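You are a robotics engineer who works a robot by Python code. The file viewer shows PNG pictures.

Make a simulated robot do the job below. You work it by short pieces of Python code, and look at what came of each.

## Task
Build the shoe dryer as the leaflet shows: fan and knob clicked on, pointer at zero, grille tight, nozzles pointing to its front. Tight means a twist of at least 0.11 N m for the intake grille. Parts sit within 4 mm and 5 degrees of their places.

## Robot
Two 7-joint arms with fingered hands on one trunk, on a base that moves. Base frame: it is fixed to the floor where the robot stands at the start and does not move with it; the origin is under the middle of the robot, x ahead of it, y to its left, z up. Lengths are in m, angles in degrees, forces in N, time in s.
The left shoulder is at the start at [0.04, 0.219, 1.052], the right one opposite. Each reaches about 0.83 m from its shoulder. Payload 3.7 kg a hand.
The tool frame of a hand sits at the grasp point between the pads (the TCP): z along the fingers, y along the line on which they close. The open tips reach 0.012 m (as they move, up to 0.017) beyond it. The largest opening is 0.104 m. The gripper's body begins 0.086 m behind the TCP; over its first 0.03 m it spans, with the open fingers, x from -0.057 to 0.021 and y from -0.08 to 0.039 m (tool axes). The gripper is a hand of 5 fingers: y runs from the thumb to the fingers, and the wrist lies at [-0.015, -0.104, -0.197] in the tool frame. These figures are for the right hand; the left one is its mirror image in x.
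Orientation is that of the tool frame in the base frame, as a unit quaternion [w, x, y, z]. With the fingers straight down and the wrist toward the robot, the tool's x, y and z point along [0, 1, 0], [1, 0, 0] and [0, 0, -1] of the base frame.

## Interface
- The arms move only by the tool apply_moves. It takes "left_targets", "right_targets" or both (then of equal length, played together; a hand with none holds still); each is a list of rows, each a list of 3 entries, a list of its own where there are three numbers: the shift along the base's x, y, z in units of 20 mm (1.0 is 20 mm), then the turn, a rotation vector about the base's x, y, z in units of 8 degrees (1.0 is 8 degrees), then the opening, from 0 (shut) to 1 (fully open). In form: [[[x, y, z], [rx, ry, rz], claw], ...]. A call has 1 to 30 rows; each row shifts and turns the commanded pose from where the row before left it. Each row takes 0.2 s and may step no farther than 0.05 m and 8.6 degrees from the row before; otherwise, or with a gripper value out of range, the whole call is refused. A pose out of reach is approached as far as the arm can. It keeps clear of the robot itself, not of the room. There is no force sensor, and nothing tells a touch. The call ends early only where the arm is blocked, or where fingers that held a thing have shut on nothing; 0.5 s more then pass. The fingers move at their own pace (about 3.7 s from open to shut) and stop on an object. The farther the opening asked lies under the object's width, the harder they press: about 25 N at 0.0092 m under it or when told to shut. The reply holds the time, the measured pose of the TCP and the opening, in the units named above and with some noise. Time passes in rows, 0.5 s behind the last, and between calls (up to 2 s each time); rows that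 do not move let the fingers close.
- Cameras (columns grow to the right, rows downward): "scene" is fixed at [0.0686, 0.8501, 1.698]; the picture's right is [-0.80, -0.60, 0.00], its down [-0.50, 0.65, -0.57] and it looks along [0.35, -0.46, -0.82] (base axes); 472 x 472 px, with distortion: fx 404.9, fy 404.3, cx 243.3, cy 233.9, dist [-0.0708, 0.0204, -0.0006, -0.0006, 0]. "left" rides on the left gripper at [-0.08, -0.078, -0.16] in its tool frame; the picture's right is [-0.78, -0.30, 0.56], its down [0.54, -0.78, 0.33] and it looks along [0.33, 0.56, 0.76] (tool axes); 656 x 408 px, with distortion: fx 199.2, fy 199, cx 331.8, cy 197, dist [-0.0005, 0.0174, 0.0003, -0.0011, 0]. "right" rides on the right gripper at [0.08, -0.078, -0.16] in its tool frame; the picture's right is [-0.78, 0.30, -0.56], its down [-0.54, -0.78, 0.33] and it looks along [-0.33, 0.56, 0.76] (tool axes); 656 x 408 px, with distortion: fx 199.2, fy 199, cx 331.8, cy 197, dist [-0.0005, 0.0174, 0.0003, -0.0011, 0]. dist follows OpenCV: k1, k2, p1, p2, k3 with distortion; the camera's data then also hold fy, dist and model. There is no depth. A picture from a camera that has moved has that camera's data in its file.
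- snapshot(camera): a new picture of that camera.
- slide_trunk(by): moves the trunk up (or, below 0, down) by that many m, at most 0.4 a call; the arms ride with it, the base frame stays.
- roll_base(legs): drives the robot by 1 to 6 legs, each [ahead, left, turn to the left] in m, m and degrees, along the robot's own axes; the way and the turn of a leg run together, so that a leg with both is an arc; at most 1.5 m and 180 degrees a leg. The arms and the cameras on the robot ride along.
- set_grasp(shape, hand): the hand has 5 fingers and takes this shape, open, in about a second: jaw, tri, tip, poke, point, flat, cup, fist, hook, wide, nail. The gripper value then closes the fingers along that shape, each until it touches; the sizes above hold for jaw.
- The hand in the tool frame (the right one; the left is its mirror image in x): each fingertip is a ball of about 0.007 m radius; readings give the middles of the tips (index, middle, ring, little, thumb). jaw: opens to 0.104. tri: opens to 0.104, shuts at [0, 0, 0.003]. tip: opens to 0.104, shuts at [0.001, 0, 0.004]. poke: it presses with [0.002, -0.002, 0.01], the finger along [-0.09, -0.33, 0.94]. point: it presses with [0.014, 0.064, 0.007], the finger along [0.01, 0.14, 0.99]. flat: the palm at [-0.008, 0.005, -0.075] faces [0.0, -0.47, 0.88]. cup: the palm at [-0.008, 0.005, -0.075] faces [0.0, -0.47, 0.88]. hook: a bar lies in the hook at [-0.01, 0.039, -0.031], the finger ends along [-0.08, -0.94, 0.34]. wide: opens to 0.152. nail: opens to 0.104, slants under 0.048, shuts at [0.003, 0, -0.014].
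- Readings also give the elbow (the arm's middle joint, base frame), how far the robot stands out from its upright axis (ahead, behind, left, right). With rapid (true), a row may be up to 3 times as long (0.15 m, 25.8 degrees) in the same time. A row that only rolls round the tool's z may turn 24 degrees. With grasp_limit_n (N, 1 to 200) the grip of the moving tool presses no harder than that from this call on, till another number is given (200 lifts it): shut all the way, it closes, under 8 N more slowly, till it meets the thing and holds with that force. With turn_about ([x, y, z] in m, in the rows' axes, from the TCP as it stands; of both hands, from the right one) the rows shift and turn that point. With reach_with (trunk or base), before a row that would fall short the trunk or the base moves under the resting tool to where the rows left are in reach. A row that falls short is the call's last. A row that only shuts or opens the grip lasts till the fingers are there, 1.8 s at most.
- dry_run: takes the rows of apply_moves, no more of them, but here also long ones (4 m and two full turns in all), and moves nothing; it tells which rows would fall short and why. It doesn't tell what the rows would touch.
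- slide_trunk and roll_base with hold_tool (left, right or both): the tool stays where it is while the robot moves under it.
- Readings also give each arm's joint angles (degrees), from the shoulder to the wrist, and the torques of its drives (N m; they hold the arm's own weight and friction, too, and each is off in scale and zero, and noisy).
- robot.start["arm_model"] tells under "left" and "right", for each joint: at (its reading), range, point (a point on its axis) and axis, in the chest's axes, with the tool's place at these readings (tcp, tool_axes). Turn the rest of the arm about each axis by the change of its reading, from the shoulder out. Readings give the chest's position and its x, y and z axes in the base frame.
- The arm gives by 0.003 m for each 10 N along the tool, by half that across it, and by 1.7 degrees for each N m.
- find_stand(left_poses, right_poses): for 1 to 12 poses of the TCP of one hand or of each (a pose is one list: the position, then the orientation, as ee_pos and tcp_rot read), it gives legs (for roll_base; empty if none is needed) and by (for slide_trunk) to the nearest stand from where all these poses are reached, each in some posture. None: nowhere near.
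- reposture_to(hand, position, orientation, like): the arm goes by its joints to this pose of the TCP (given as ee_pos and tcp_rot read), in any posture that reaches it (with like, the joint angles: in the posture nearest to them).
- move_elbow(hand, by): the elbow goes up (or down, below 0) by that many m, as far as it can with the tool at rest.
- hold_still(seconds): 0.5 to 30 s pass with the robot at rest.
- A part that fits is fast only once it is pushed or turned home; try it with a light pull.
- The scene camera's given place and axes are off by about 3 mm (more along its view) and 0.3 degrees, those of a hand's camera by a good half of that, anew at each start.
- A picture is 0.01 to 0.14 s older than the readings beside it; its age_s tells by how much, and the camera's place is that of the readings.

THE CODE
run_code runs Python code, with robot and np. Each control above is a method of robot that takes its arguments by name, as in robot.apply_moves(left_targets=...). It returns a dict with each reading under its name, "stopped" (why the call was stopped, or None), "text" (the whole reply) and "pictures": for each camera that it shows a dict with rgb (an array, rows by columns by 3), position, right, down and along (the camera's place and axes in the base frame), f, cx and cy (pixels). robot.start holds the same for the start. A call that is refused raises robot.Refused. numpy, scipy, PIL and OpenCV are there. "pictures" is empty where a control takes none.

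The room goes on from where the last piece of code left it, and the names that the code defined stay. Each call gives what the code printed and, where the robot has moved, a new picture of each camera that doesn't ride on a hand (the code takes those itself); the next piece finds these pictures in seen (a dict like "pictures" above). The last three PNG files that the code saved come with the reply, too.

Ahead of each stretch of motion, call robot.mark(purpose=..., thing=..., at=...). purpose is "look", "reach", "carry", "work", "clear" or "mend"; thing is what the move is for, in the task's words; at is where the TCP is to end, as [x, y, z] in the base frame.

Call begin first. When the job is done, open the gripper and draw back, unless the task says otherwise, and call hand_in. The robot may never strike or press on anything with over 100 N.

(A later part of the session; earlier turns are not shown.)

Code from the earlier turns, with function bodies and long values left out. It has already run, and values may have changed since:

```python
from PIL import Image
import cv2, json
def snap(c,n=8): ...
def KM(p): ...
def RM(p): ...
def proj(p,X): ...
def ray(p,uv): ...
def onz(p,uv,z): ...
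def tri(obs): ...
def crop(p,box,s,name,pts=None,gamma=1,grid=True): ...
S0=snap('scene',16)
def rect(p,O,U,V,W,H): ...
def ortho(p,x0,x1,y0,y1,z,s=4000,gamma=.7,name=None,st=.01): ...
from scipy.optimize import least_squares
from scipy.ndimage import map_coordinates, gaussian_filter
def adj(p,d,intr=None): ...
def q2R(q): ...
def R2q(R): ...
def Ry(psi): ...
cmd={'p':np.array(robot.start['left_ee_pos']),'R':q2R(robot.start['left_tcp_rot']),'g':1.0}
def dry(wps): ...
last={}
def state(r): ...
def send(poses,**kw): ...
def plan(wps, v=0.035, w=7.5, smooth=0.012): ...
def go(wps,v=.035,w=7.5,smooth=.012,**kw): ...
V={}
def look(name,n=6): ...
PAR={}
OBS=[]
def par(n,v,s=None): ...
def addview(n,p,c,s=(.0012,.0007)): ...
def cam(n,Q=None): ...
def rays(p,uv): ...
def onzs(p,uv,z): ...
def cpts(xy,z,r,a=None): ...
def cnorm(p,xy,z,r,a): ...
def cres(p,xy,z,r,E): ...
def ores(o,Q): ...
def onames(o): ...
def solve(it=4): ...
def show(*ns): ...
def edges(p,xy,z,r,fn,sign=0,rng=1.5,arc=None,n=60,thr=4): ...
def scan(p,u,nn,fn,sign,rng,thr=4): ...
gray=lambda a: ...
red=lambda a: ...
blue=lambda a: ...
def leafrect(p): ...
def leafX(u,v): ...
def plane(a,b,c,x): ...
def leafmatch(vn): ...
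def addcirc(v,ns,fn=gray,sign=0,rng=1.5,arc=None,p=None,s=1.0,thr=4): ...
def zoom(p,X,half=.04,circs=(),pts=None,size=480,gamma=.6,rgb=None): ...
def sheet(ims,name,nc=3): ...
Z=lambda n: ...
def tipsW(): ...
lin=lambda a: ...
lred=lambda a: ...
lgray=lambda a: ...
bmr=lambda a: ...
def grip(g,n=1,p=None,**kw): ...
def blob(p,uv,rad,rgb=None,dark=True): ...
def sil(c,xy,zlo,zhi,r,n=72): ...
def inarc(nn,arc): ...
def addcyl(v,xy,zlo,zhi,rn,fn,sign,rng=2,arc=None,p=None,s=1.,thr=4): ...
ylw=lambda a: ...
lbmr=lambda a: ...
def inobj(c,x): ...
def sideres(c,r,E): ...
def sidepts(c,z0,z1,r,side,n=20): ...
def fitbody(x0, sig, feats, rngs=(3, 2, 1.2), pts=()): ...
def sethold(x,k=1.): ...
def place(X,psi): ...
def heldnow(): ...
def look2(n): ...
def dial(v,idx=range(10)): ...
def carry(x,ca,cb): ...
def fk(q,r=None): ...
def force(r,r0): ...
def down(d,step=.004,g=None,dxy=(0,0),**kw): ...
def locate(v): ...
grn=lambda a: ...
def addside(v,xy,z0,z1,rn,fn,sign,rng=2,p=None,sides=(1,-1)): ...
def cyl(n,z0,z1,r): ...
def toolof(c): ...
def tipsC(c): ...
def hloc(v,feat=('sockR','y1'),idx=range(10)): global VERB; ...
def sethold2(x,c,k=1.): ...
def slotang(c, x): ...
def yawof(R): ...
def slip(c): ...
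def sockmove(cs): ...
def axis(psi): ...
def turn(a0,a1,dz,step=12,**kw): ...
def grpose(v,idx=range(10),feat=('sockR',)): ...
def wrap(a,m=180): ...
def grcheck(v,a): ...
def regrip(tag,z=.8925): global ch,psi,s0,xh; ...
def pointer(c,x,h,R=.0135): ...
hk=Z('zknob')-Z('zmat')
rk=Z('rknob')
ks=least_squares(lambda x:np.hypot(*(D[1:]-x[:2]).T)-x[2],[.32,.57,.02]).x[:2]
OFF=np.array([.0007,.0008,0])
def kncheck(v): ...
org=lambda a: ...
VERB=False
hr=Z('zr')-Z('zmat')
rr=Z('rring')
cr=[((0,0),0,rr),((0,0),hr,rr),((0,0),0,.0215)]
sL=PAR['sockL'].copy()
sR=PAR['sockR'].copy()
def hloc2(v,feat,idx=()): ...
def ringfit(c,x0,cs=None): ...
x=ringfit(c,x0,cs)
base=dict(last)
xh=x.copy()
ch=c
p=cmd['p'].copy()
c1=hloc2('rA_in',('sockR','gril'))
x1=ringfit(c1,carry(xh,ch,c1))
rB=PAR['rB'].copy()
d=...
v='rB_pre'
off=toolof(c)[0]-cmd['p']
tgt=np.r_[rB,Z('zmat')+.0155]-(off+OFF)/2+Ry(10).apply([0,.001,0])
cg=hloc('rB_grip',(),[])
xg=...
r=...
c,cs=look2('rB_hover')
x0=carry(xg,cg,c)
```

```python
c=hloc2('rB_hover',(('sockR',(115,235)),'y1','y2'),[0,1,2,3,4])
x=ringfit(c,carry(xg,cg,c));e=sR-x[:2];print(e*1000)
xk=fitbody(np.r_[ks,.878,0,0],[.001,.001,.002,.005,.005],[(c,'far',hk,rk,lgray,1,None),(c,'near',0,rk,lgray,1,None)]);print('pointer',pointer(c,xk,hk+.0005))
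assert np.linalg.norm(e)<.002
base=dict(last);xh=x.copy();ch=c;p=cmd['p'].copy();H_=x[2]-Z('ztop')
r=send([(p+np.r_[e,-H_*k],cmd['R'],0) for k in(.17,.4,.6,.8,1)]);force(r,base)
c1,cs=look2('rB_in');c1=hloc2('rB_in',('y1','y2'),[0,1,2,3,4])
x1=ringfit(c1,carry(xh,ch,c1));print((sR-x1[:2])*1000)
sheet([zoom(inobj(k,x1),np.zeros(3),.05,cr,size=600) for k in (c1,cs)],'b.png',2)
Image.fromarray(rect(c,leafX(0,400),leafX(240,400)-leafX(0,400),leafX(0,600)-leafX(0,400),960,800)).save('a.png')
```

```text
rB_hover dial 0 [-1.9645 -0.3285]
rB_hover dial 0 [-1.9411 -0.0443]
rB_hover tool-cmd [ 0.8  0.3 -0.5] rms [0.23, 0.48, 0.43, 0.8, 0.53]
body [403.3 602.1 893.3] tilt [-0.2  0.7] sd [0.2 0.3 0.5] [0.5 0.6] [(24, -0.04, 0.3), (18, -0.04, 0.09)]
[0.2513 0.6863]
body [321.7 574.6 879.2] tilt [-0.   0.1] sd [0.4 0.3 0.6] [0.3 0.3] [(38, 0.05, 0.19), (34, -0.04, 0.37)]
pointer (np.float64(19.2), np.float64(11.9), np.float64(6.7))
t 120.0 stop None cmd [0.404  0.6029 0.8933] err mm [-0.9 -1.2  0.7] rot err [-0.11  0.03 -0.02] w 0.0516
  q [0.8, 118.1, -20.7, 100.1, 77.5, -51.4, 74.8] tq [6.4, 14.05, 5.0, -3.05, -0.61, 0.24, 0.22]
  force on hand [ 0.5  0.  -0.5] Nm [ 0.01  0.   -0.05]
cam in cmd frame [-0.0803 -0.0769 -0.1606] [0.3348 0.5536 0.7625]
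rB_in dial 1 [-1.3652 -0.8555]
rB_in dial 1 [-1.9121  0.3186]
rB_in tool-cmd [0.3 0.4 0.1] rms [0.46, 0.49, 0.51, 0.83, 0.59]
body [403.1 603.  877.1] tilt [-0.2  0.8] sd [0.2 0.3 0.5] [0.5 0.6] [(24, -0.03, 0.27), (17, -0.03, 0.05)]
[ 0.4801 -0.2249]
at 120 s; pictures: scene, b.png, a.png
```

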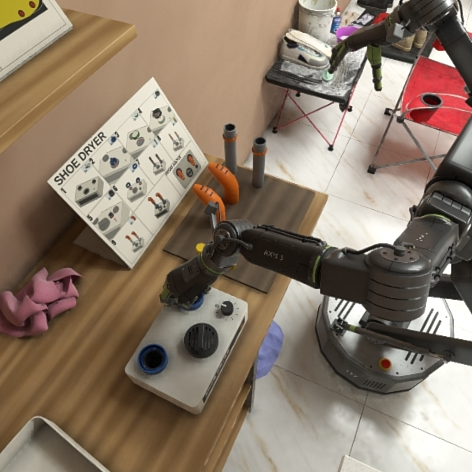

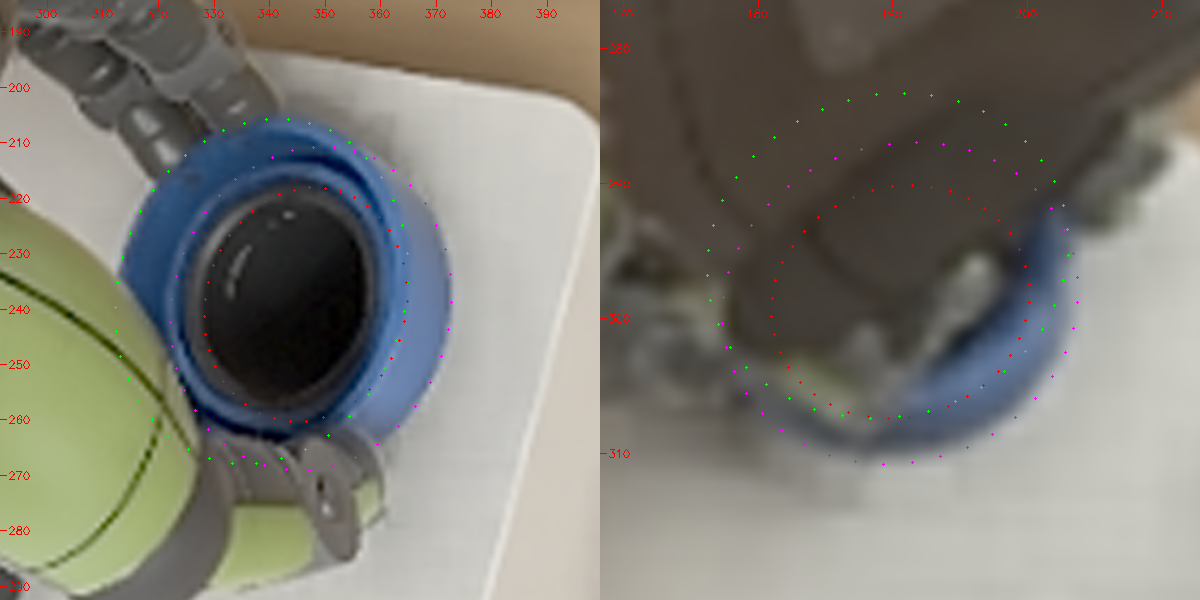

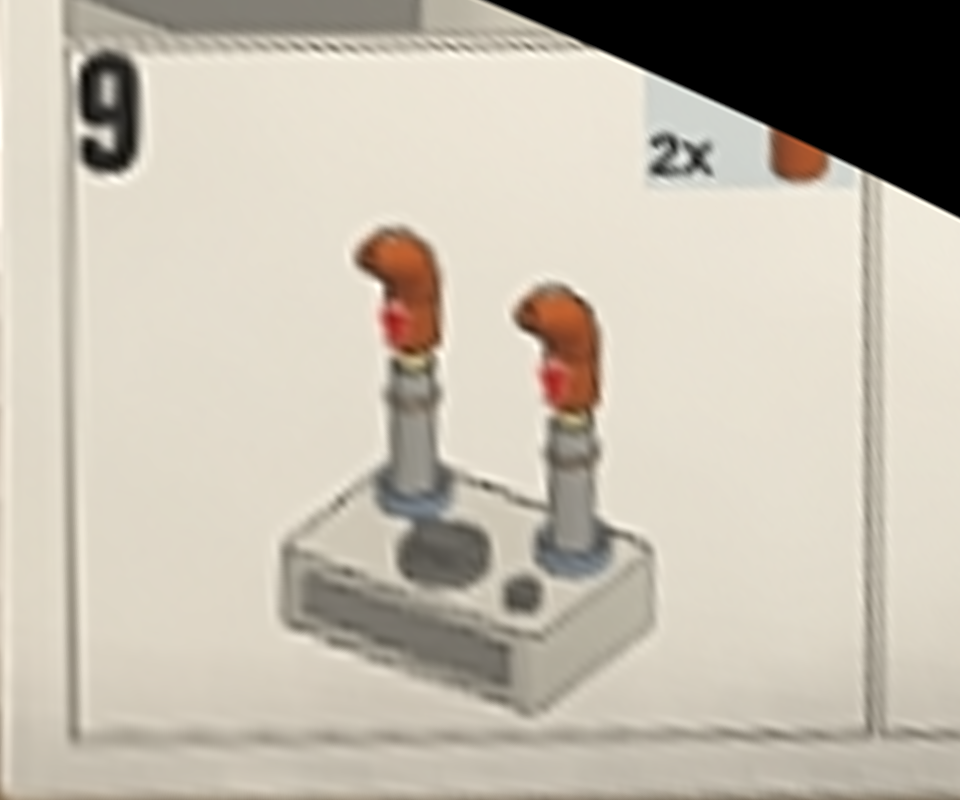

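```python
cS=cam('S')
print([onz(cS,(135,25),z) for z in(1.25,1.3,1.35,1.4)],[onz(cS,(0,152),z) for z in(1.25,1.3,1.35,1.4)],onz(cS,(5,288),.807),onz(cS,(204,152),.807))
SH=np.array([(-400,-400),(-400,-85),(135,24),(137,36),(0,153),(-400,495)],np.float32)
def shelf(p,R):
    out=[]
    for o,rad in (([.015,-.104,-.197],.06),([-.08,-.078,-.17],.03),([.02,0,-.1],.055)):
        X=np.array(p)+R.apply(o);u=proj(cS,X)[0];d=-cv2.pointPolygonTest(SH,(float(u[0]),float(u[1])),True)*((X-cS['position'])@cS['along'])/405-rad
        out.append((round(d,3),round(X[2]+rad,2)))
    return out
t1=PAR['t1'].copy();t2=PAR['t2'].copy();print(t1,t2)
wp=[((*sR,.95),Ry(55)),((.44,.36,1.03),Ry(0)),((*t2,1.03),Ry(-30)),((*t2,.97),Ry(-30)),((*t2,1.02),Ry(-30)),((.43,.22,1.06),Ry(-20)),((.42,.45,1.085),Ry(20)),((.42,.66,1.085),Ry(55)),((*sL,1.08),Ry(65)),((*sL,1.0),Ry(65))]
for a in wp: print(a[0],shelf(*a))
print(dry(wp)['text'])
```

```text
[array([0.7909, 0.2918, 1.25  ]), array([0.7107, 0.3541, 1.3   ]), array([0.6304, 0.4164, 1.35  ]), array([0.5501, 0.4786, 1.4   ])] [array([0.6742, 0.7086, 1.25  ]), array([0.6069, 0.7245, 1.3   ]), array([0.5396, 0.7405, 1.35  ]), array([0.4723, 0.7564, 1.4   ])] [0.8235 0.8462 0.807 ] [0.7357 0.172  0.807 ]
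[0.6148 0.1882] [0.5186 0.1833]
(np.float64(0.4035467281461561), np.float64(0.6027698925427809), 0.95) [(np.float64(0.288), np.float64(1.21)), (np.float64(0.281), np.float64(1.15)), (np.float64(0.326), np.float64(1.1))]
(0.44, 0.36, 1.03) [(np.float64(0.248), np.float64(1.29)), (np.float64(0.316), np.float64(1.23)), (np.float64(0.253), np.float64(1.18))]
(np.float64(0.5186223854377836), np.float64(0.18327726719838372), 1.03) [(np.float64(0.23), np.float64(1.29)), (np.float64(0.347), np.float64(1.23)), (np.float64(0.242), np.float64(1.18))]
(np.float64(0.5186223854377836), np.float64(0.18327726719838372), 0.97) [(np.float64(0.264), np.float64(1.23)), (np.float64(0.375), np.float64(1.17)), (np.float64(0.282), np.float64(1.12))]
(np.float64(0.5186223854377836), np.float64(0.18327726719838372), 1.02) [(np.float64(0.235), np.float64(1.28)), (np.float64(0.351), np.float64(1.22)), (np.float64(0.249), np.float64(1.18))]
(0.43, 0.22, 1.06) [(np.float64(0.278), np.float64(1.32)), (np.float64(0.384), np.float64(1.26)), (np.float64(0.277), np.float64(1.22))]
(0.42, 0.45, 1.085) [(np.float64(0.204), np.float64(1.34)), (np.float64(0.241), np.float64(1.28)), (np.float64(0.211), np.float64(1.24))]
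(0.42, 0.66, 1.085) [(np.float64(0.15), np.float64(1.34)), (np.float64(0.143), np.float64(1.28)), (np.float64(0.188), np.float64(1.24))]
(np.float64(0.3712605702744225), np.float64(0.7552744191113054), 1.08) [(np.float64(0.166), np.float64(1.34)), (np.float64(0.154), np.float64(1.28)), (np.float64(0.214), np.float64(1.24))]
(np.float64(0.3712605702744225), np.float64(0.7552744191113054), 1.0) [(np.float64(0.236), np.float64(1.26)), (np.float64(0.224), np.float64(1.2)), (np.float64(0.284), np.float64(1.16))]
every row is in reach
left fingertips at the last pose, as now bent (base frame): [[0.392, 0.78, 0.996], [0.376, 0.787, 0.996], [0.347, 0.761, 1.066], [0.335, 0.764, 1.071], [0.357, 0.722, 0.997]]
at 120 s; pictures: scene
```

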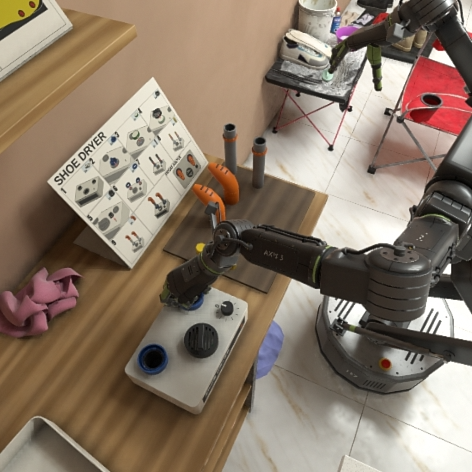

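```python
r=down(.003,.003,dxy=(.0003,0));force(r,base)
robot.mark(purpose='clear',thing='drip ring',at=[float(sR[0]),float(sR[1]),.945])
r=send([(cmd['p']+[0,0,.002],cmd['R'],.66)]*2)
robot.mark(purpose='reach',thing='tube',at=[float(t2[0]),float(t2[1]),.97])
r=go([((*cmd['p'][:2],.95),Ry(55),.66),((.44,.36,1.02),Ry(0),.5),((*t2,1.025),Ry(-30),.5),((*t2,1.003),Ry(-30),.5)])
c,cs=look2('t2_pre');print(r['left_fingertips'])
crop(c,(0,0,656,408),2,'a.png',gamma=.8,pts=proj(c,tipsC(c)))
rt=.0165;ct=[((0,0),0,rt),((0,0),.17,rt),((0,0),.14,.0195)]
sheet([zoom(inobj(k,np.r_[t2,Z('zmat'),0,0]),np.array([0,0,z]),h,ct,size=600) for k,z,h in((c,.13,.07),(cs,.085,.08))],'b.png',2)
```

```text
t 120.4 stop None cmd [0.4043 0.6029 0.8903] err mm [-0.3 -1.   1.8] rot err [-0.11  0.03 -0.02] w 0.0516
  q [0.6, 118.0, -20.6, 100.1, 77.2, -51.3, 75.1] tq [5.14, 12.8, 4.75, -2.56, -0.47, 0.32, 0.18]
  force on hand [-0.3  0.1  2.1] Nm [ 0.   -0.01 -0.01]
t 121.3 stop None cmd [0.4043 0.6029 0.8923] err mm [-1.7 -0.9 -0.1] rot err [-0.11  0.03 -0.02] w 0.0688
  q [0.7, 117.9, -20.7, 100.1, 77.2, -51.3, 75.1] tq [6.79, 14.18, 4.97, -2.71, -0.61, 0.22, 0.17]
t 125.2 stop None cmd [0.5186 0.1833 1.003 ] err mm [-0.4 -2.   1.3] rot err [0.  0.  0.1] w 0.0513
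  q [-37.6, 137.9, 45.3, 100.3, 116.2, -44.8, 14.8] tq [11.77, 5.61, 5.15, -4.04, -0.09, 0.65, 0.1]
cam in cmd frame [-0.081  -0.0763 -0.1629] [0.335  0.5549 0.7614]
[[-0.0095, 0.0334, 0.0035], [0.008, 0.033, 0.0039], [0.0249, -0.0065, -0.0551], [0.0374, -0.0079, -0.0624], [0.0003, -0.0337, 0.0037]]
at 125 s; pictures: scene, a.png, b.png
```

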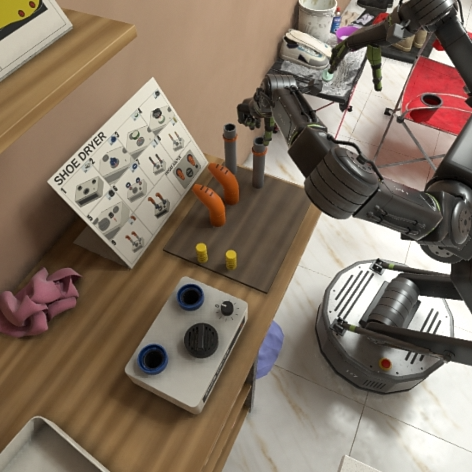

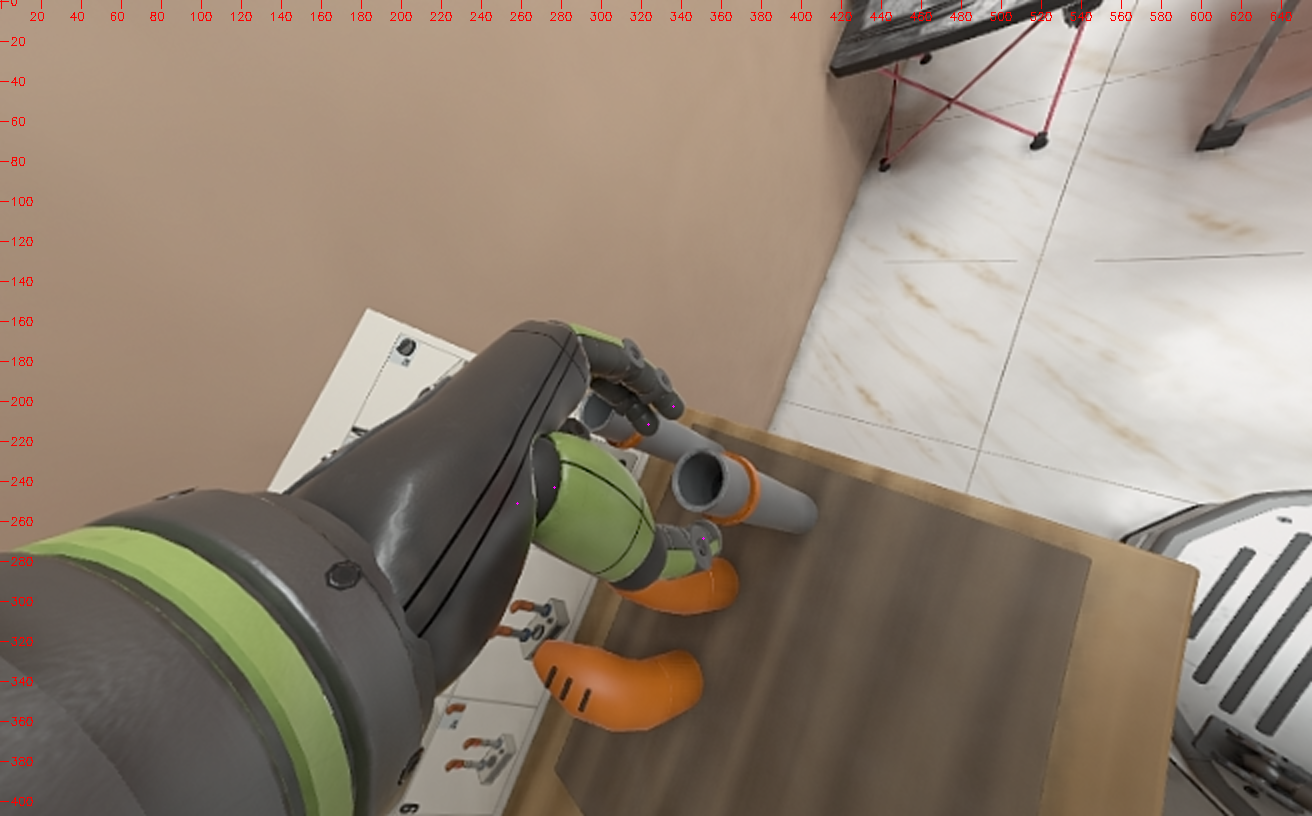

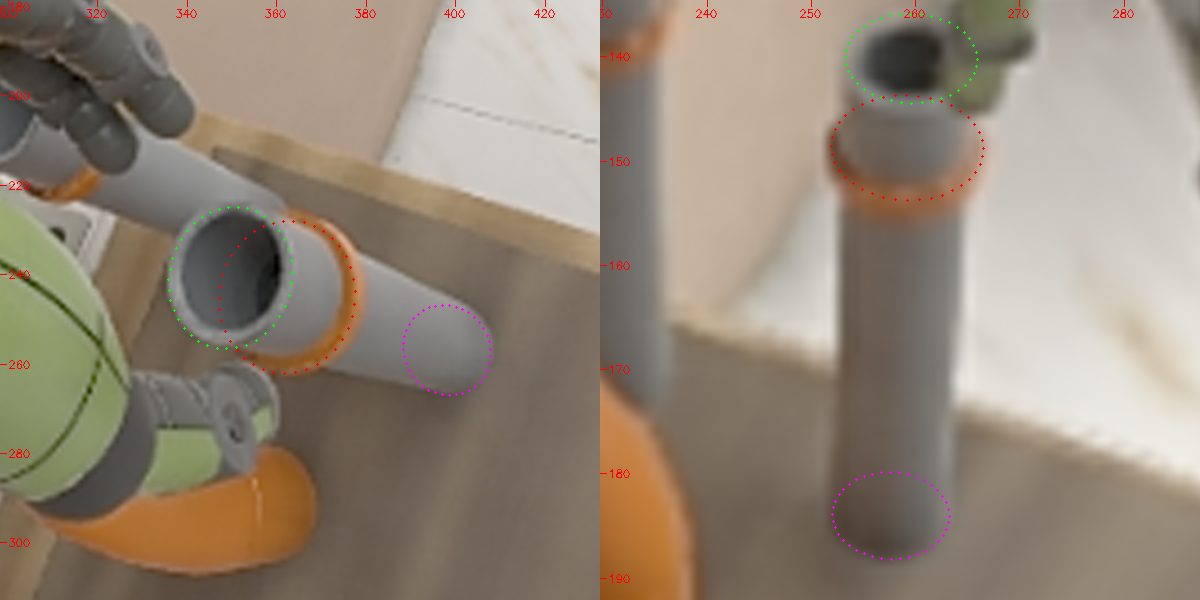

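```python
HT=.169
def tubeF(c,side=(bmr,-1),top=True,zs=(.005,.11)):
    F=[(c,'side',zs,rt,*side,1),(c,'side',zs,rt,*side,-1),(c,'near',0,rt,*side,None),(c,'near',HT-.0355,.0195,org,-1,(-45,60))]
    return F
x=fitbody(np.r_[t2,Z('zmat'),0,0],[.003,.003,.0005,.002,.002],tubeF(c));off=toolof(c)[0]-cmd['p'];print(off,x[:2]-t2)
tgt=np.r_[(x[:2]+t2)/2,.9695]-off*[1,1,.5]+Ry(-30).apply([0,.0012,0])
r=go([(tgt,Ry(-30),.43)],v=.012)
r=grip(0,1,grasp_limit_n=12);print(r['left_fingertips'])
cg,cs=look2('t2_grip')
xg=fitbody(x,[.003,.003,.0005,.02,.02],tubeF(cg)+tubeF(cs)[:3])
ct=[((0,0),0,rt),((0,0),HT,rt),((0,0),HT-.0355,.0195)]
sheet([zoom(inobj(k,xg),np.array([0,0,z]),h,ct,size=600) for k,z,h in((cg,.12,.06),(cs,.085,.08))],'b.png',2)
```

```text
body [519.  181.3 811.5] tilt [-0.5  0.1] sd [0.2 0.2 0.5] [0.2 0.1] [(17, 0.1, 0.21), (18, -0.23, 0.5), (32, -0.01, 0.32), (16, -0.31, 0.51)]
[ 0.0011 -0.0015  0.0018] [ 0.0003 -0.002 ]
t 126.5 stop None cmd [0.5188 0.1832 0.9686] err mm [-1.4 -0.6 -0.1] rot err [0.  0.  0.1] w 0.045
  q [-39.7, 137.8, 42.5, 102.9, 112.1, -39.8, 17.5] tq [12.29, 5.13, 5.11, -3.43, -0.18, 0.77, 0.12]
t 128.2 stop None cmd [0.5188 0.1832 0.9686] err mm [-0.8 -0.4 -0.1] rot err [0.  0.  0.1] w 0.0267
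  q [-39.8, 137.9, 42.5, 103.0, 112.0, -39.6, 17.7] tq [12.65, 5.14, 5.21, -3.85, -0.13, 0.74, 0.14]
[[-0.009, 0.0191, 0.0042], [0.0092, 0.0198, 0.0036], [0.0247, -0.0075, -0.061], [0.0363, -0.0077, -0.0666], [0.0005, -0.0219, 0.0028]]
cam in cmd frame [-0.0799 -0.0764 -0.1622] [0.3358 0.5537 0.7621]
body [517.3 183.5 811.7] tilt [-0.2  1. ] sd [0.2 0.2 0.4] [0.2 0.1] [(19, 0.07, 0.27), (19, -0.33, 0.52), (32, -0.04, 0.34), (17, -0.26, 0.56), (20, 0.11, 0.17), (8, -0.65, 0.41), (22, -0.04, 0.34)]
at 128 s; pictures: scene, b.png
```

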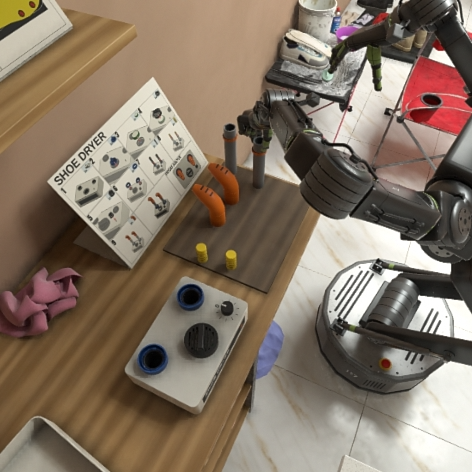

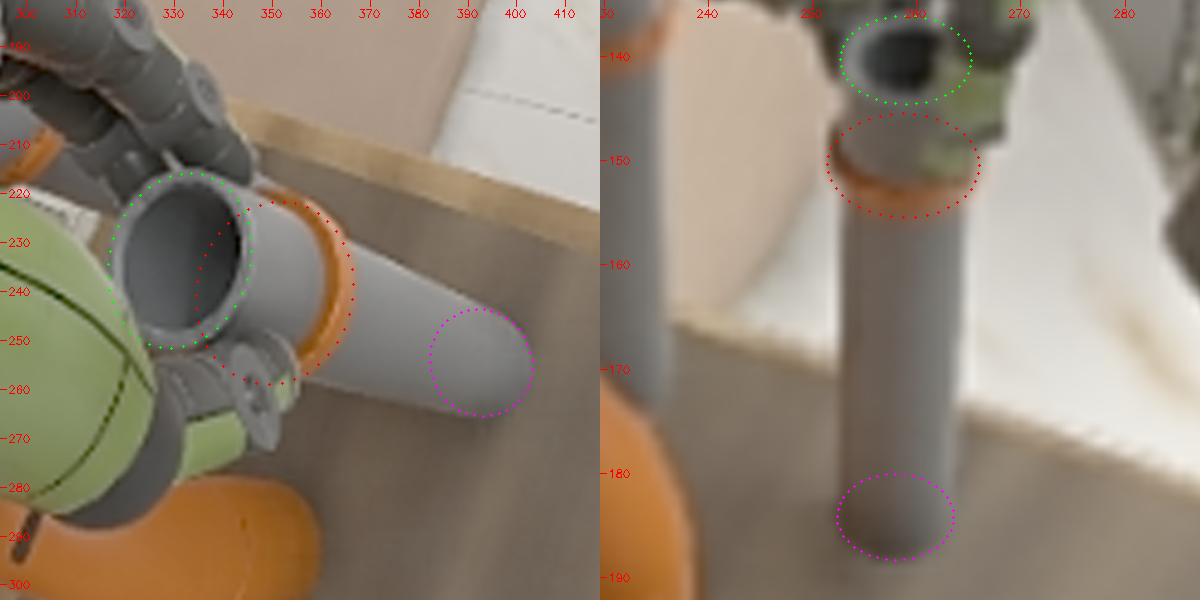

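```python
sethold2(xg,cg,.7)
robot.mark(purpose='carry',thing='tube',at=[float(sL[0]),float(sL[1]),.995])
r=go([((*cmd['p'][:2],1.02),Ry(-30),0),((.43,.22,1.06),Ry(-20),0),((.42,.45,1.085),Ry(20),0),((.42,.66,1.09),Ry(55),0),(*place(np.r_[sL,.925]-OFF,65),0),(*place(np.r_[sL,.903]-OFF,65),0)],v=.033)
c,cs=look2('t2_hover');print(r['left_fingertips'])
crop(c,(0,0,656,408),2,'a.png',gamma=.8)
x0=carry(xg,cg,c);print(x0)
sheet([zoom(inobj(k,x0),np.array([0,0,z]),h,ct,size=700) for k,z,h in((c,.08,.085),(cs,.06,.075))],'b.png',2)
```

```text
held {'p': array([-0.001 , -0.0023,  0.158 ]), 'a': array([ 0.0076,  0.0093, -0.9999])}
t 133.5 stop None cmd [0.3711 0.7552 1.061 ] err mm [ 2.3 -0.4  1.6] rot err [-0.08 -0.18 -0.18] w 0.0259
  q [-8.0, 113.1, 12.5, 54.6, 84.9, -75.3, 35.8] tq [6.94, 16.57, 4.16, -1.52, -0.54, 0.55, 0.17]
cam in cmd frame [-0.0799 -0.0759 -0.1619] [0.3328 0.5561 0.7616]
[[-0.009, 0.0191, 0.0042], [0.0091, 0.0195, 0.0041], [0.0249, -0.0037, -0.0664], [0.0369, -0.0057, -0.0708], [0.0005, -0.0219, 0.0028]]
[ 0.3712  0.7564  0.9039 -0.0043 -0.0012]
at 134 s; pictures: scene, a.png, b.png
```

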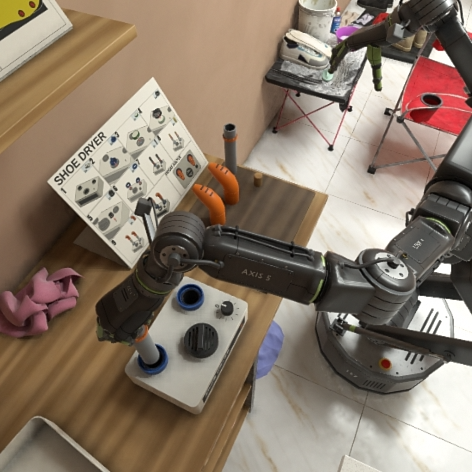

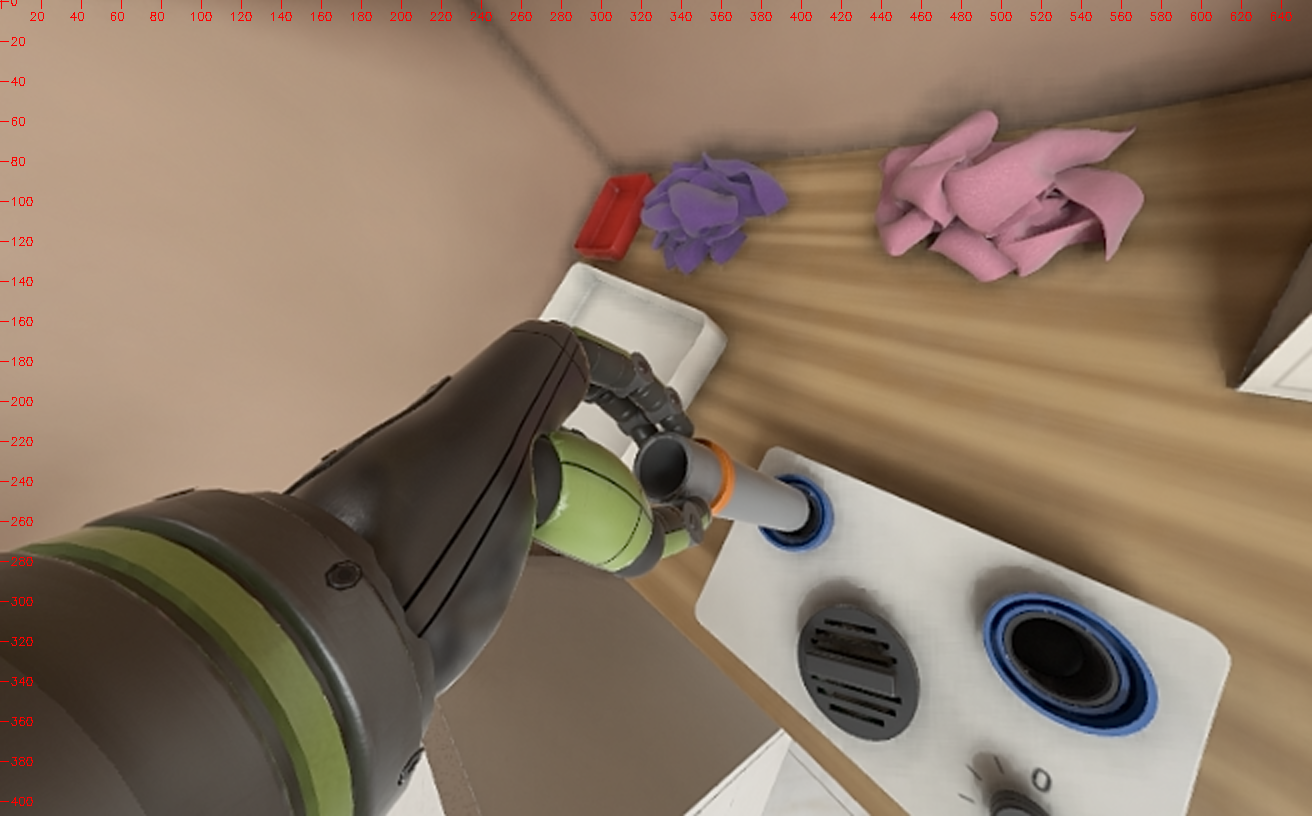

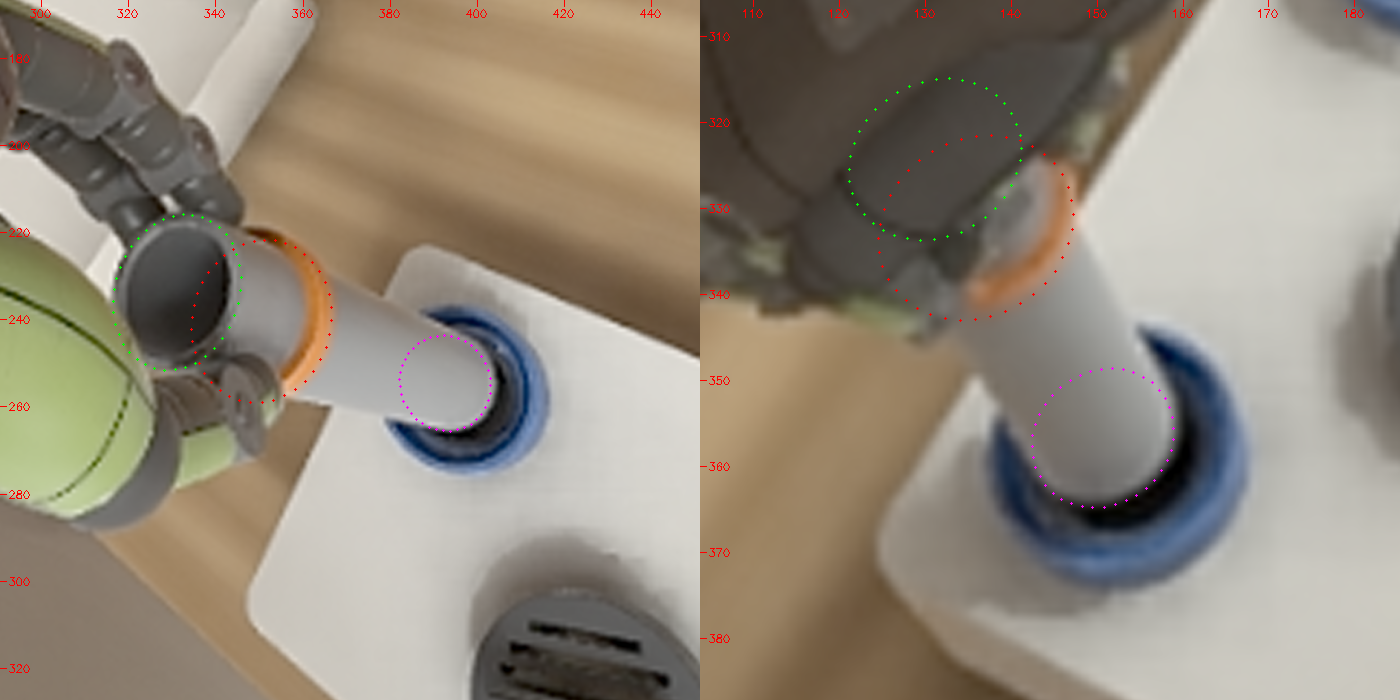

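```python
cS=cam('S');cS['rgb']=V['t2_pre']['S']['rgb']
for n,s_ in(('RL',sL),('RR',sR)):
    x=fitbody(np.r_[s_,Z('ztop'),0,0],[.001,.001,1e-5,1e-5,1e-5],[(cS,'near',0,rr,bmr,-1,None),(cS,'far',hr,rr,bmr,-1,None)]);par(n,x[:2]);print((x[:2]-s_)*1000)
par('zR',Z('ztop')+hr)
def loc(v,feat,idx=()):
    T={'RL':('ztop','zR','rring',bmr,-1),'RR':('ztop','zR','rring',bmr,-1),'gril':('zg0','zg1','rgr',lgray,1),'kn2':('zk0','zk1','rknob',lgray,1),'y1':('zmat','zy','ry',ylw,-1),'y2':('zmat','zy','ry',ylw,-1)}
    for g in(3,1.5):
        for f in feat:
            n,arc=(f,None) if isinstance(f,str) else f;addcyl(v,n,*T[n],g,arc)
        if len(idx): dial(v,idx)
        c=locate(v)
    print(v,'tool-cmd',np.round((toolof(c)[0]-V[v]['cp'])*1000,1),'rms',[round(float(np.sqrt(np.mean((ores(o,PAR)*o[4])**2))),2) for o in OBS if o[1]==v]);return c
c=loc('t2_hover',[('RL',(-130,100)),'RR','gril'],[0])
def tubefit(c,cs,x0,zs=(.03,.11),bottom=True):
    F=[(c,'side',zs,rt,lgray,0,1),(c,'side',zs,rt,lgray,0,-1),(c,'near',HT-.0355,.0195,org,-1,(-45,60)),(c,'far',HT,rt,lgray,1,(140,185)),(cs,'side',zs,rt,lgray,0,1),(cs,'side',zs,rt,lgray,0,-1)]
    if bottom: F+=[(c,'near',0,rt,lgray,-1,None),(cs,'near',0,rt,lgray,-1,None)]
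    return fitbody(x0,[.003,.003,.0008,.02,.02],F,rngs=(2,1.2))
x=tubefit(c,cs,carry(xg,cg,c));print(carry(xg,cg,c),(sL-x[:2])*1000)
crop(cs,(230,160,290,210),10,'a.png',gamma=.7);
```

```text
body [372.7 754.4 876.6] tilt [-0.  0.] sd [0.2 0.2 0. ] [0. 0.] [(28, -0.4, 0.48), (38, -0.07, 0.23)]
[ 1.408  -0.8526]
body [404.2 601.9 876.6] tilt [0. 0.] sd [0.3 0.3 0. ] [0. 0.] [(22, -0.65, 0.45), (38, -0.12, 0.15)]
[ 0.6866 -0.8333]
code19:6: RuntimeWarning: invalid value encountered in divide
  d=(np.median(v[m])-v)*(1 if dark else -1);d=np.maximum(d-.2*d[m].max(),0)*m;uv+=np.array([(d*x).sum(),(d*y).sum()])/d.sum()
t2_hover dial 0 [nan nan]
t2_hover dial 0 [nan nan]
t2_hover tool-cmd [2.2 1.1 1.6] rms [0.8, 0.29, 0.58, 0.24, 0.57, 0.2]
body [373.6 754.7 904.3] tilt [-0.5 -0.4] sd [0.2 0.2 0.4] [0.1 0.1] [(20, 0.28, 0.49), (20, 0.18, 0.33), (21, 0.13, 0.22), (9, 0.63, 0.4), (18, 0.19, 0.15), (14, -0.06, 0.71), (33, 0.14, 0.21), (35, 0.33, 0.13)]
[ 0.3725  0.7551  0.9046 -0.0052 -0.0019] [-2.3504  0.5596]
at 134 s; pictures: a.png
```

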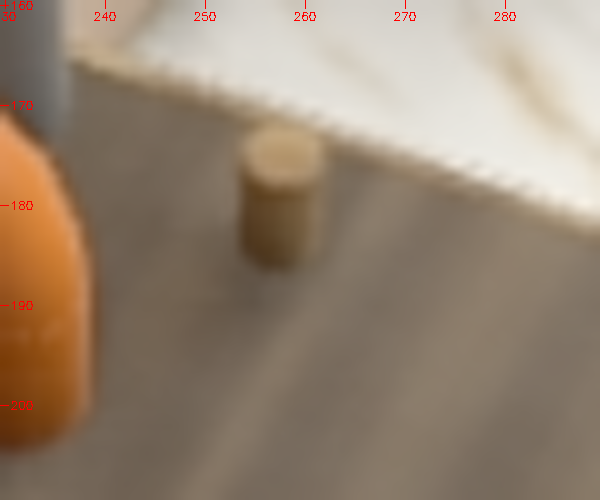

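```python
def blob(p,uv,rad,rgb=None,dark=True):
    im=lgray(p['rgb'] if rgb is None else rgb);uv=np.array(uv,float)
    for it in range(6):
        y,x=np.mgrid[-rad:rad+.01:.25,-rad:rad+.01:.25];v=map_coordinates(im,[y+uv[1],x+uv[0]],order=1,mode='nearest');m=np.hypot(x,y)<=rad
        d=(np.median(v[m])-v)*(1 if dark else -1);d=np.maximum(d-.35*d[m].max(),0)*m;uv+=np.array([(d*x).sum(),(d*y).sum()])/(d.sum()+1e-9)
    return uv
def hshift(S):
    out=[]
    for x0,y0 in((118,358),(180,395),(235,292)):
        a=gray(S0['rgb'])[y0:y0+22,x0:x0+22].astype(np.float32);b=gray(S['rgb'])[y0:y0+22,x0:x0+22].astype(np.float32)
        try: out.append(cv2.findTransformECC(a,b,np.eye(2,3,dtype=np.float32),cv2.MOTION_TRANSLATION,(3,50,1e-5),None,1)[1][:,2])
        except Exception: out.append([np.nan]*2)
    return np.round(out,2).tolist()
print(hshift(V['t2_pre']['S']))
for v,n in(('gr_hover','sockL'),('gr_hover','sockR'),('gr_t110','sockR'),('L4','sockR'),('rA_hover','sockR'),('S','sockL'),('S','sockR')):
    k=cam(v);E=edges(k,PAR[n],Z('zsock'),.0177,gray,1,1.5);X=onzs(k,E,Z('zsock'));y=least_squares(lambda y:(np.hypot(*(X[:,:2]-PAR[n]-y[:2]).T)-y[2])*1000,[0,0,.0177],loss='soft_l1',f_scale=.3).x;print(v,n,len(E),y*1000)
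k=cS
for n in('sockL','sockR'):
    E=edges(k,PAR[n],Z('zsock'),.0177,gray,1,1.2);X=onzs(k,E,Z('zsock'));y=least_squares(lambda y:(np.hypot(*(X[:,:2]-PAR[n]-y[:2]).T)-y[2])*1000,[0,0,.0177],loss='soft_l1',f_scale=.3).x;print('now',n,len(E),y*1000)
par('rsin',.0177);v='t2_hover';OBS[:]=[o for o in OBS if o[1]!=v];PAR['v'+v][:]=0
for g in(2,1.2):
    addcirc(v,('sockR','zsock','rsin'),gray,1,g);addcirc(v,('sockL','zsock','rsin'),gray,1,1.2,(-70,40));addcirc(v,('gril','zg1','rgr'),lgray,1,g,(130,330));c=locate(v)
print(toolof(c)[0]-cmd['p'],PAR['v'+v]*1000)
x=tubefit(c,cs,carry(xg,cg,c));print(carry(xg,cg,c),(sL-x[:2])*1000)
sheet([zoom(k,np.r_[sL,.895],.04,[(sL,Z('zsock'),.0177),(sL,Z('zsock'),.0207),(sL,Z('zR'),rr),(x[:2],x[2],rt)],size=700,gamma=.5) for k in(c,cs)],'b.png',2)
```

```text
[[-0.9300000071525574, 0.5400000214576721], [0.11999999731779099, -0.11999999731779099], [0.23000000417232513, -0.1599999964237213]]
gr_hover sockL 60 [-0.0578 -0.7677 17.7585]
gr_hover sockR 53 [-0.1805 -0.3827 18.4369]
gr_t110 sockR 39 [-0.56   -0.5631 17.9769]
L4 sockR 28 [-0.0193 -0.3793 17.9076]
rA_hover sockR 42 [-0.2958  0.0713 17.4041]
S sockL 40 [ 0.9203 -0.3323 19.6506]
S sockR 41 [ 0.4598 -0.1162 19.8876]
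now sockL 49 [-1.2414 -0.4259 17.5602]
now sockR 56 [-1.0838 -0.5023 17.9485]
t2_hover ('sockR', 'zsock', 'rsin') 54 mean 0.48 sd 0.71
t2_hover ('sockL', 'zsock', 'rsin') 4 mean -0.59 sd 0.15
t2_hover ('gril', 'zg1', 'rgr') 32 mean 0.26 sd 0.81
t2_hover ('sockR', 'zsock', 'rsin') 59 mean 0.41 sd 0.33
t2_hover ('sockL', 'zsock', 'rsin') 11 mean -0.08 sd 0.18
t2_hover ('gril', 'zg1', 'rgr') 32 mean -0.19 sd 0.42
[ 0.0013  0.0017 -0.0001] [0.8009 0.5897 1.815  1.0509 0.188  0.4335]
body [373.1 755.  904.3] tilt [-0.3 -0.4] sd [0.2 0.1 0.4] [0.1 0.1] [(20, 0.12, 0.49), (19, 0.12, 0.21), (21, 0.08, 0.21), (10, 0.24, 0.45), (19, 0.09, 0.19), (14, -0.03, 0.7), (32, 0.07, 0.15), (34, 0.14, 0.11)]
[ 0.3716  0.7559  0.9029 -0.0042 -0.0017] [-1.8316  0.2621]
at 134 s; pictures: b.png
```

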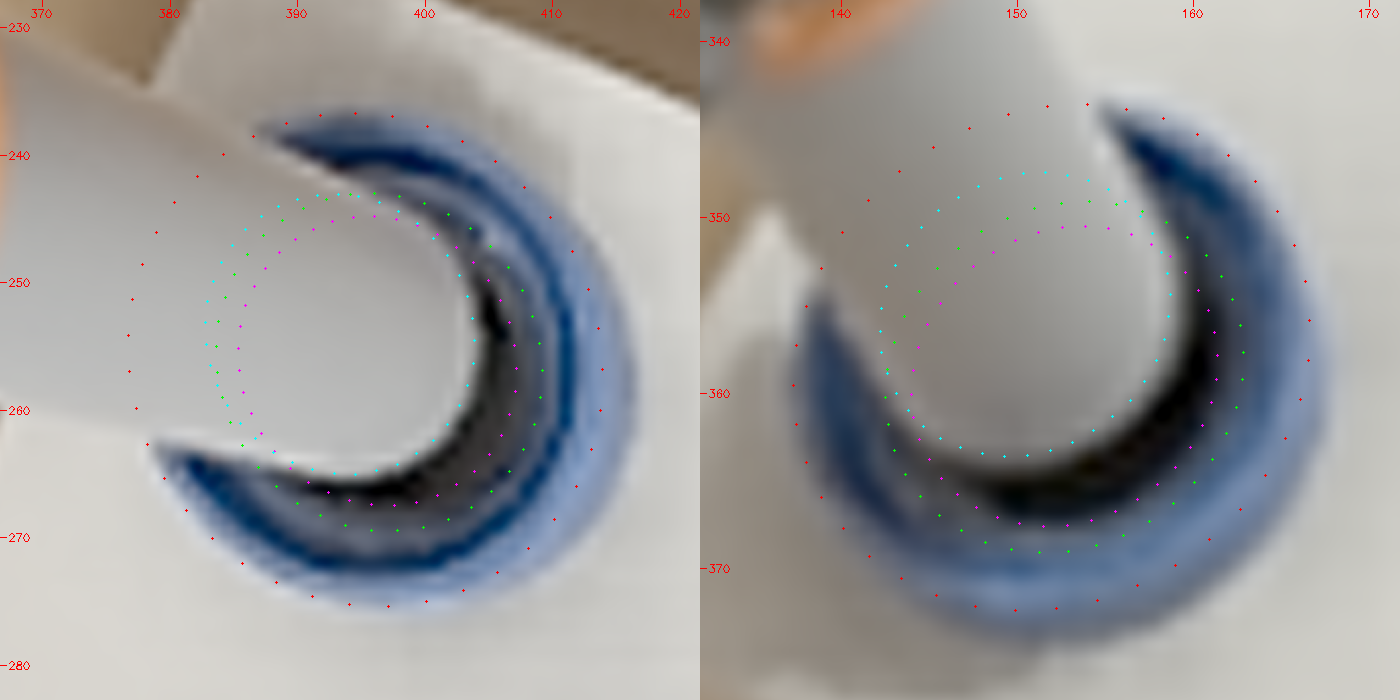

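```python
sethold(x,1);xh=x.copy();ch=c;base=dict(last)
r=send([(*place(np.r_[sL,z],65),0) for z in(.900,.895,.890,.886,.882)]);force(r,base)
def loc2(v,other='sockR'):
    global VERB
    import io,contextlib
    with contextlib.redirect_stdout(io.StringIO()):
        for g in(2.5,1.2):
            if other: addcirc(v,(other,'zsock','rsin'),gray,1,g)
            addcirc(v,('gril','zg1','rgr'),lgray,1,g,(130,330));c=locate(v)
    print(v,'tool-cmd',np.round((toolof(c)[0]-V[v]['cp'])*1000,1));return c
c1,cs=look2('t2_in');c1=loc2('t2_in');x0=carry(xh,ch,c1);x1=tubefit(c1,cs,x0,bottom=False);print(x0,(sL-x1[:2])*1000)
sheet([zoom(inobj(k,x1),np.array([0,0,z]),h,ct,size=700) for k,z,h in((c1,.08,.085),(cs,.06,.075))],'b.png',2)
```

```text
t 134.8 stop None cmd [0.3703 0.7546 1.0387] err mm [-0.2 -1.8  4.4] rot err [ 0.14 -0.24 -0.07] w 0.0264
  q [-4.8, 110.5, 10.1, 58.8, 81.5, -74.6, 38.3] tq [4.34, 14.12, 3.02, -1.59, -0.38, 0.14, 0.07]
  force on hand [ 0.2 -0.7  4.7] Nm [ 0.02 -0.01  0.05]
cam in cmd frame [-0.0814 -0.0797 -0.1666] [0.3293 0.5597 0.7605]
t2_in tool-cmd [ 1.5 -0.2  5.9]
body [369.2 755.8 888.6] tilt [0.9 0.8] sd [0.4 0.5 0.7] [0.3 0.2] [(20, 0.16, 0.52), (19, 0.28, 0.35), (21, 0.09, 0.2), (10, 0.08, 0.49), (19, 0.07, 0.2), (13, 0.35, 0.1)]
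[ 0.3726  0.7539  0.888   0.0034 -0.0067] [ 2.0537 -0.544 ]
at 135 s; pictures: scene, b.png
```

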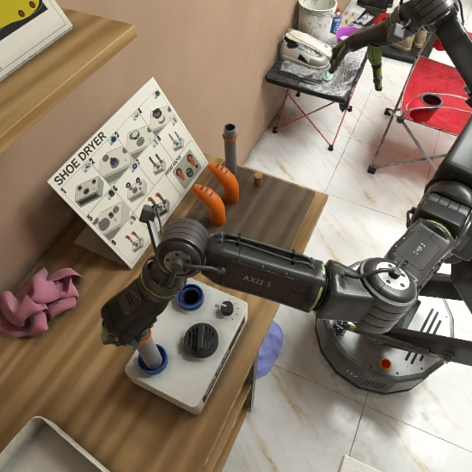

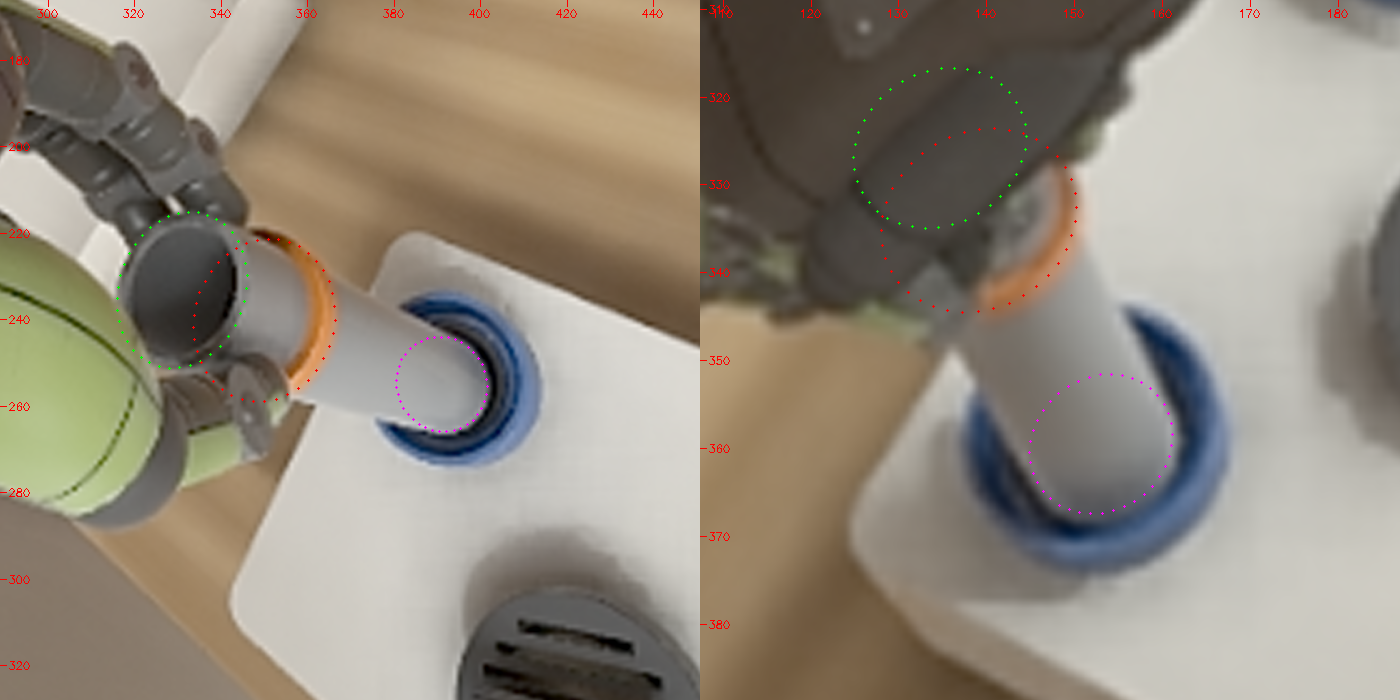

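```python
x0[2]=Z('zsock');x1=tubefit(c1,cs,np.r_[x1[:2],Z('zsock'),x1[3:]],bottom=True);print((sL-x1[:2])*1000)
sheet([zoom(k,np.r_[sL,.89],.035,[(sL,Z('zsock'),.0177),(sL,Z('zsock'),.0207),(sL,Z('zR'),rr),(x1[:2],x1[2],rt)],size=700,gamma=.5) for k in(c1,cs)],'b.png',2)
Image.fromarray(np.vstack([crop(V[n]['L'],(310,205,425,275),7,None,gamma=.7) for n in ('t2_hover','t2_in')])).save('a.png')
```

```text
body [368.7 755.9 886.6] tilt [0.6 0.9] sd [0.2 0.2 0.4] [0.1 0.1] [(19, 0.31, 0.48), (19, 0.23, 0.35), (21, 0.16, 0.2), (10, 0.54, 0.52), (19, 0.27, 0.12), (16, 0.34, 0.37), (33, 0.11, 0.17), (33, 0.26, 0.2)]
[ 2.5651 -0.66  ]
at 135 s; pictures: b.png, a.png
```

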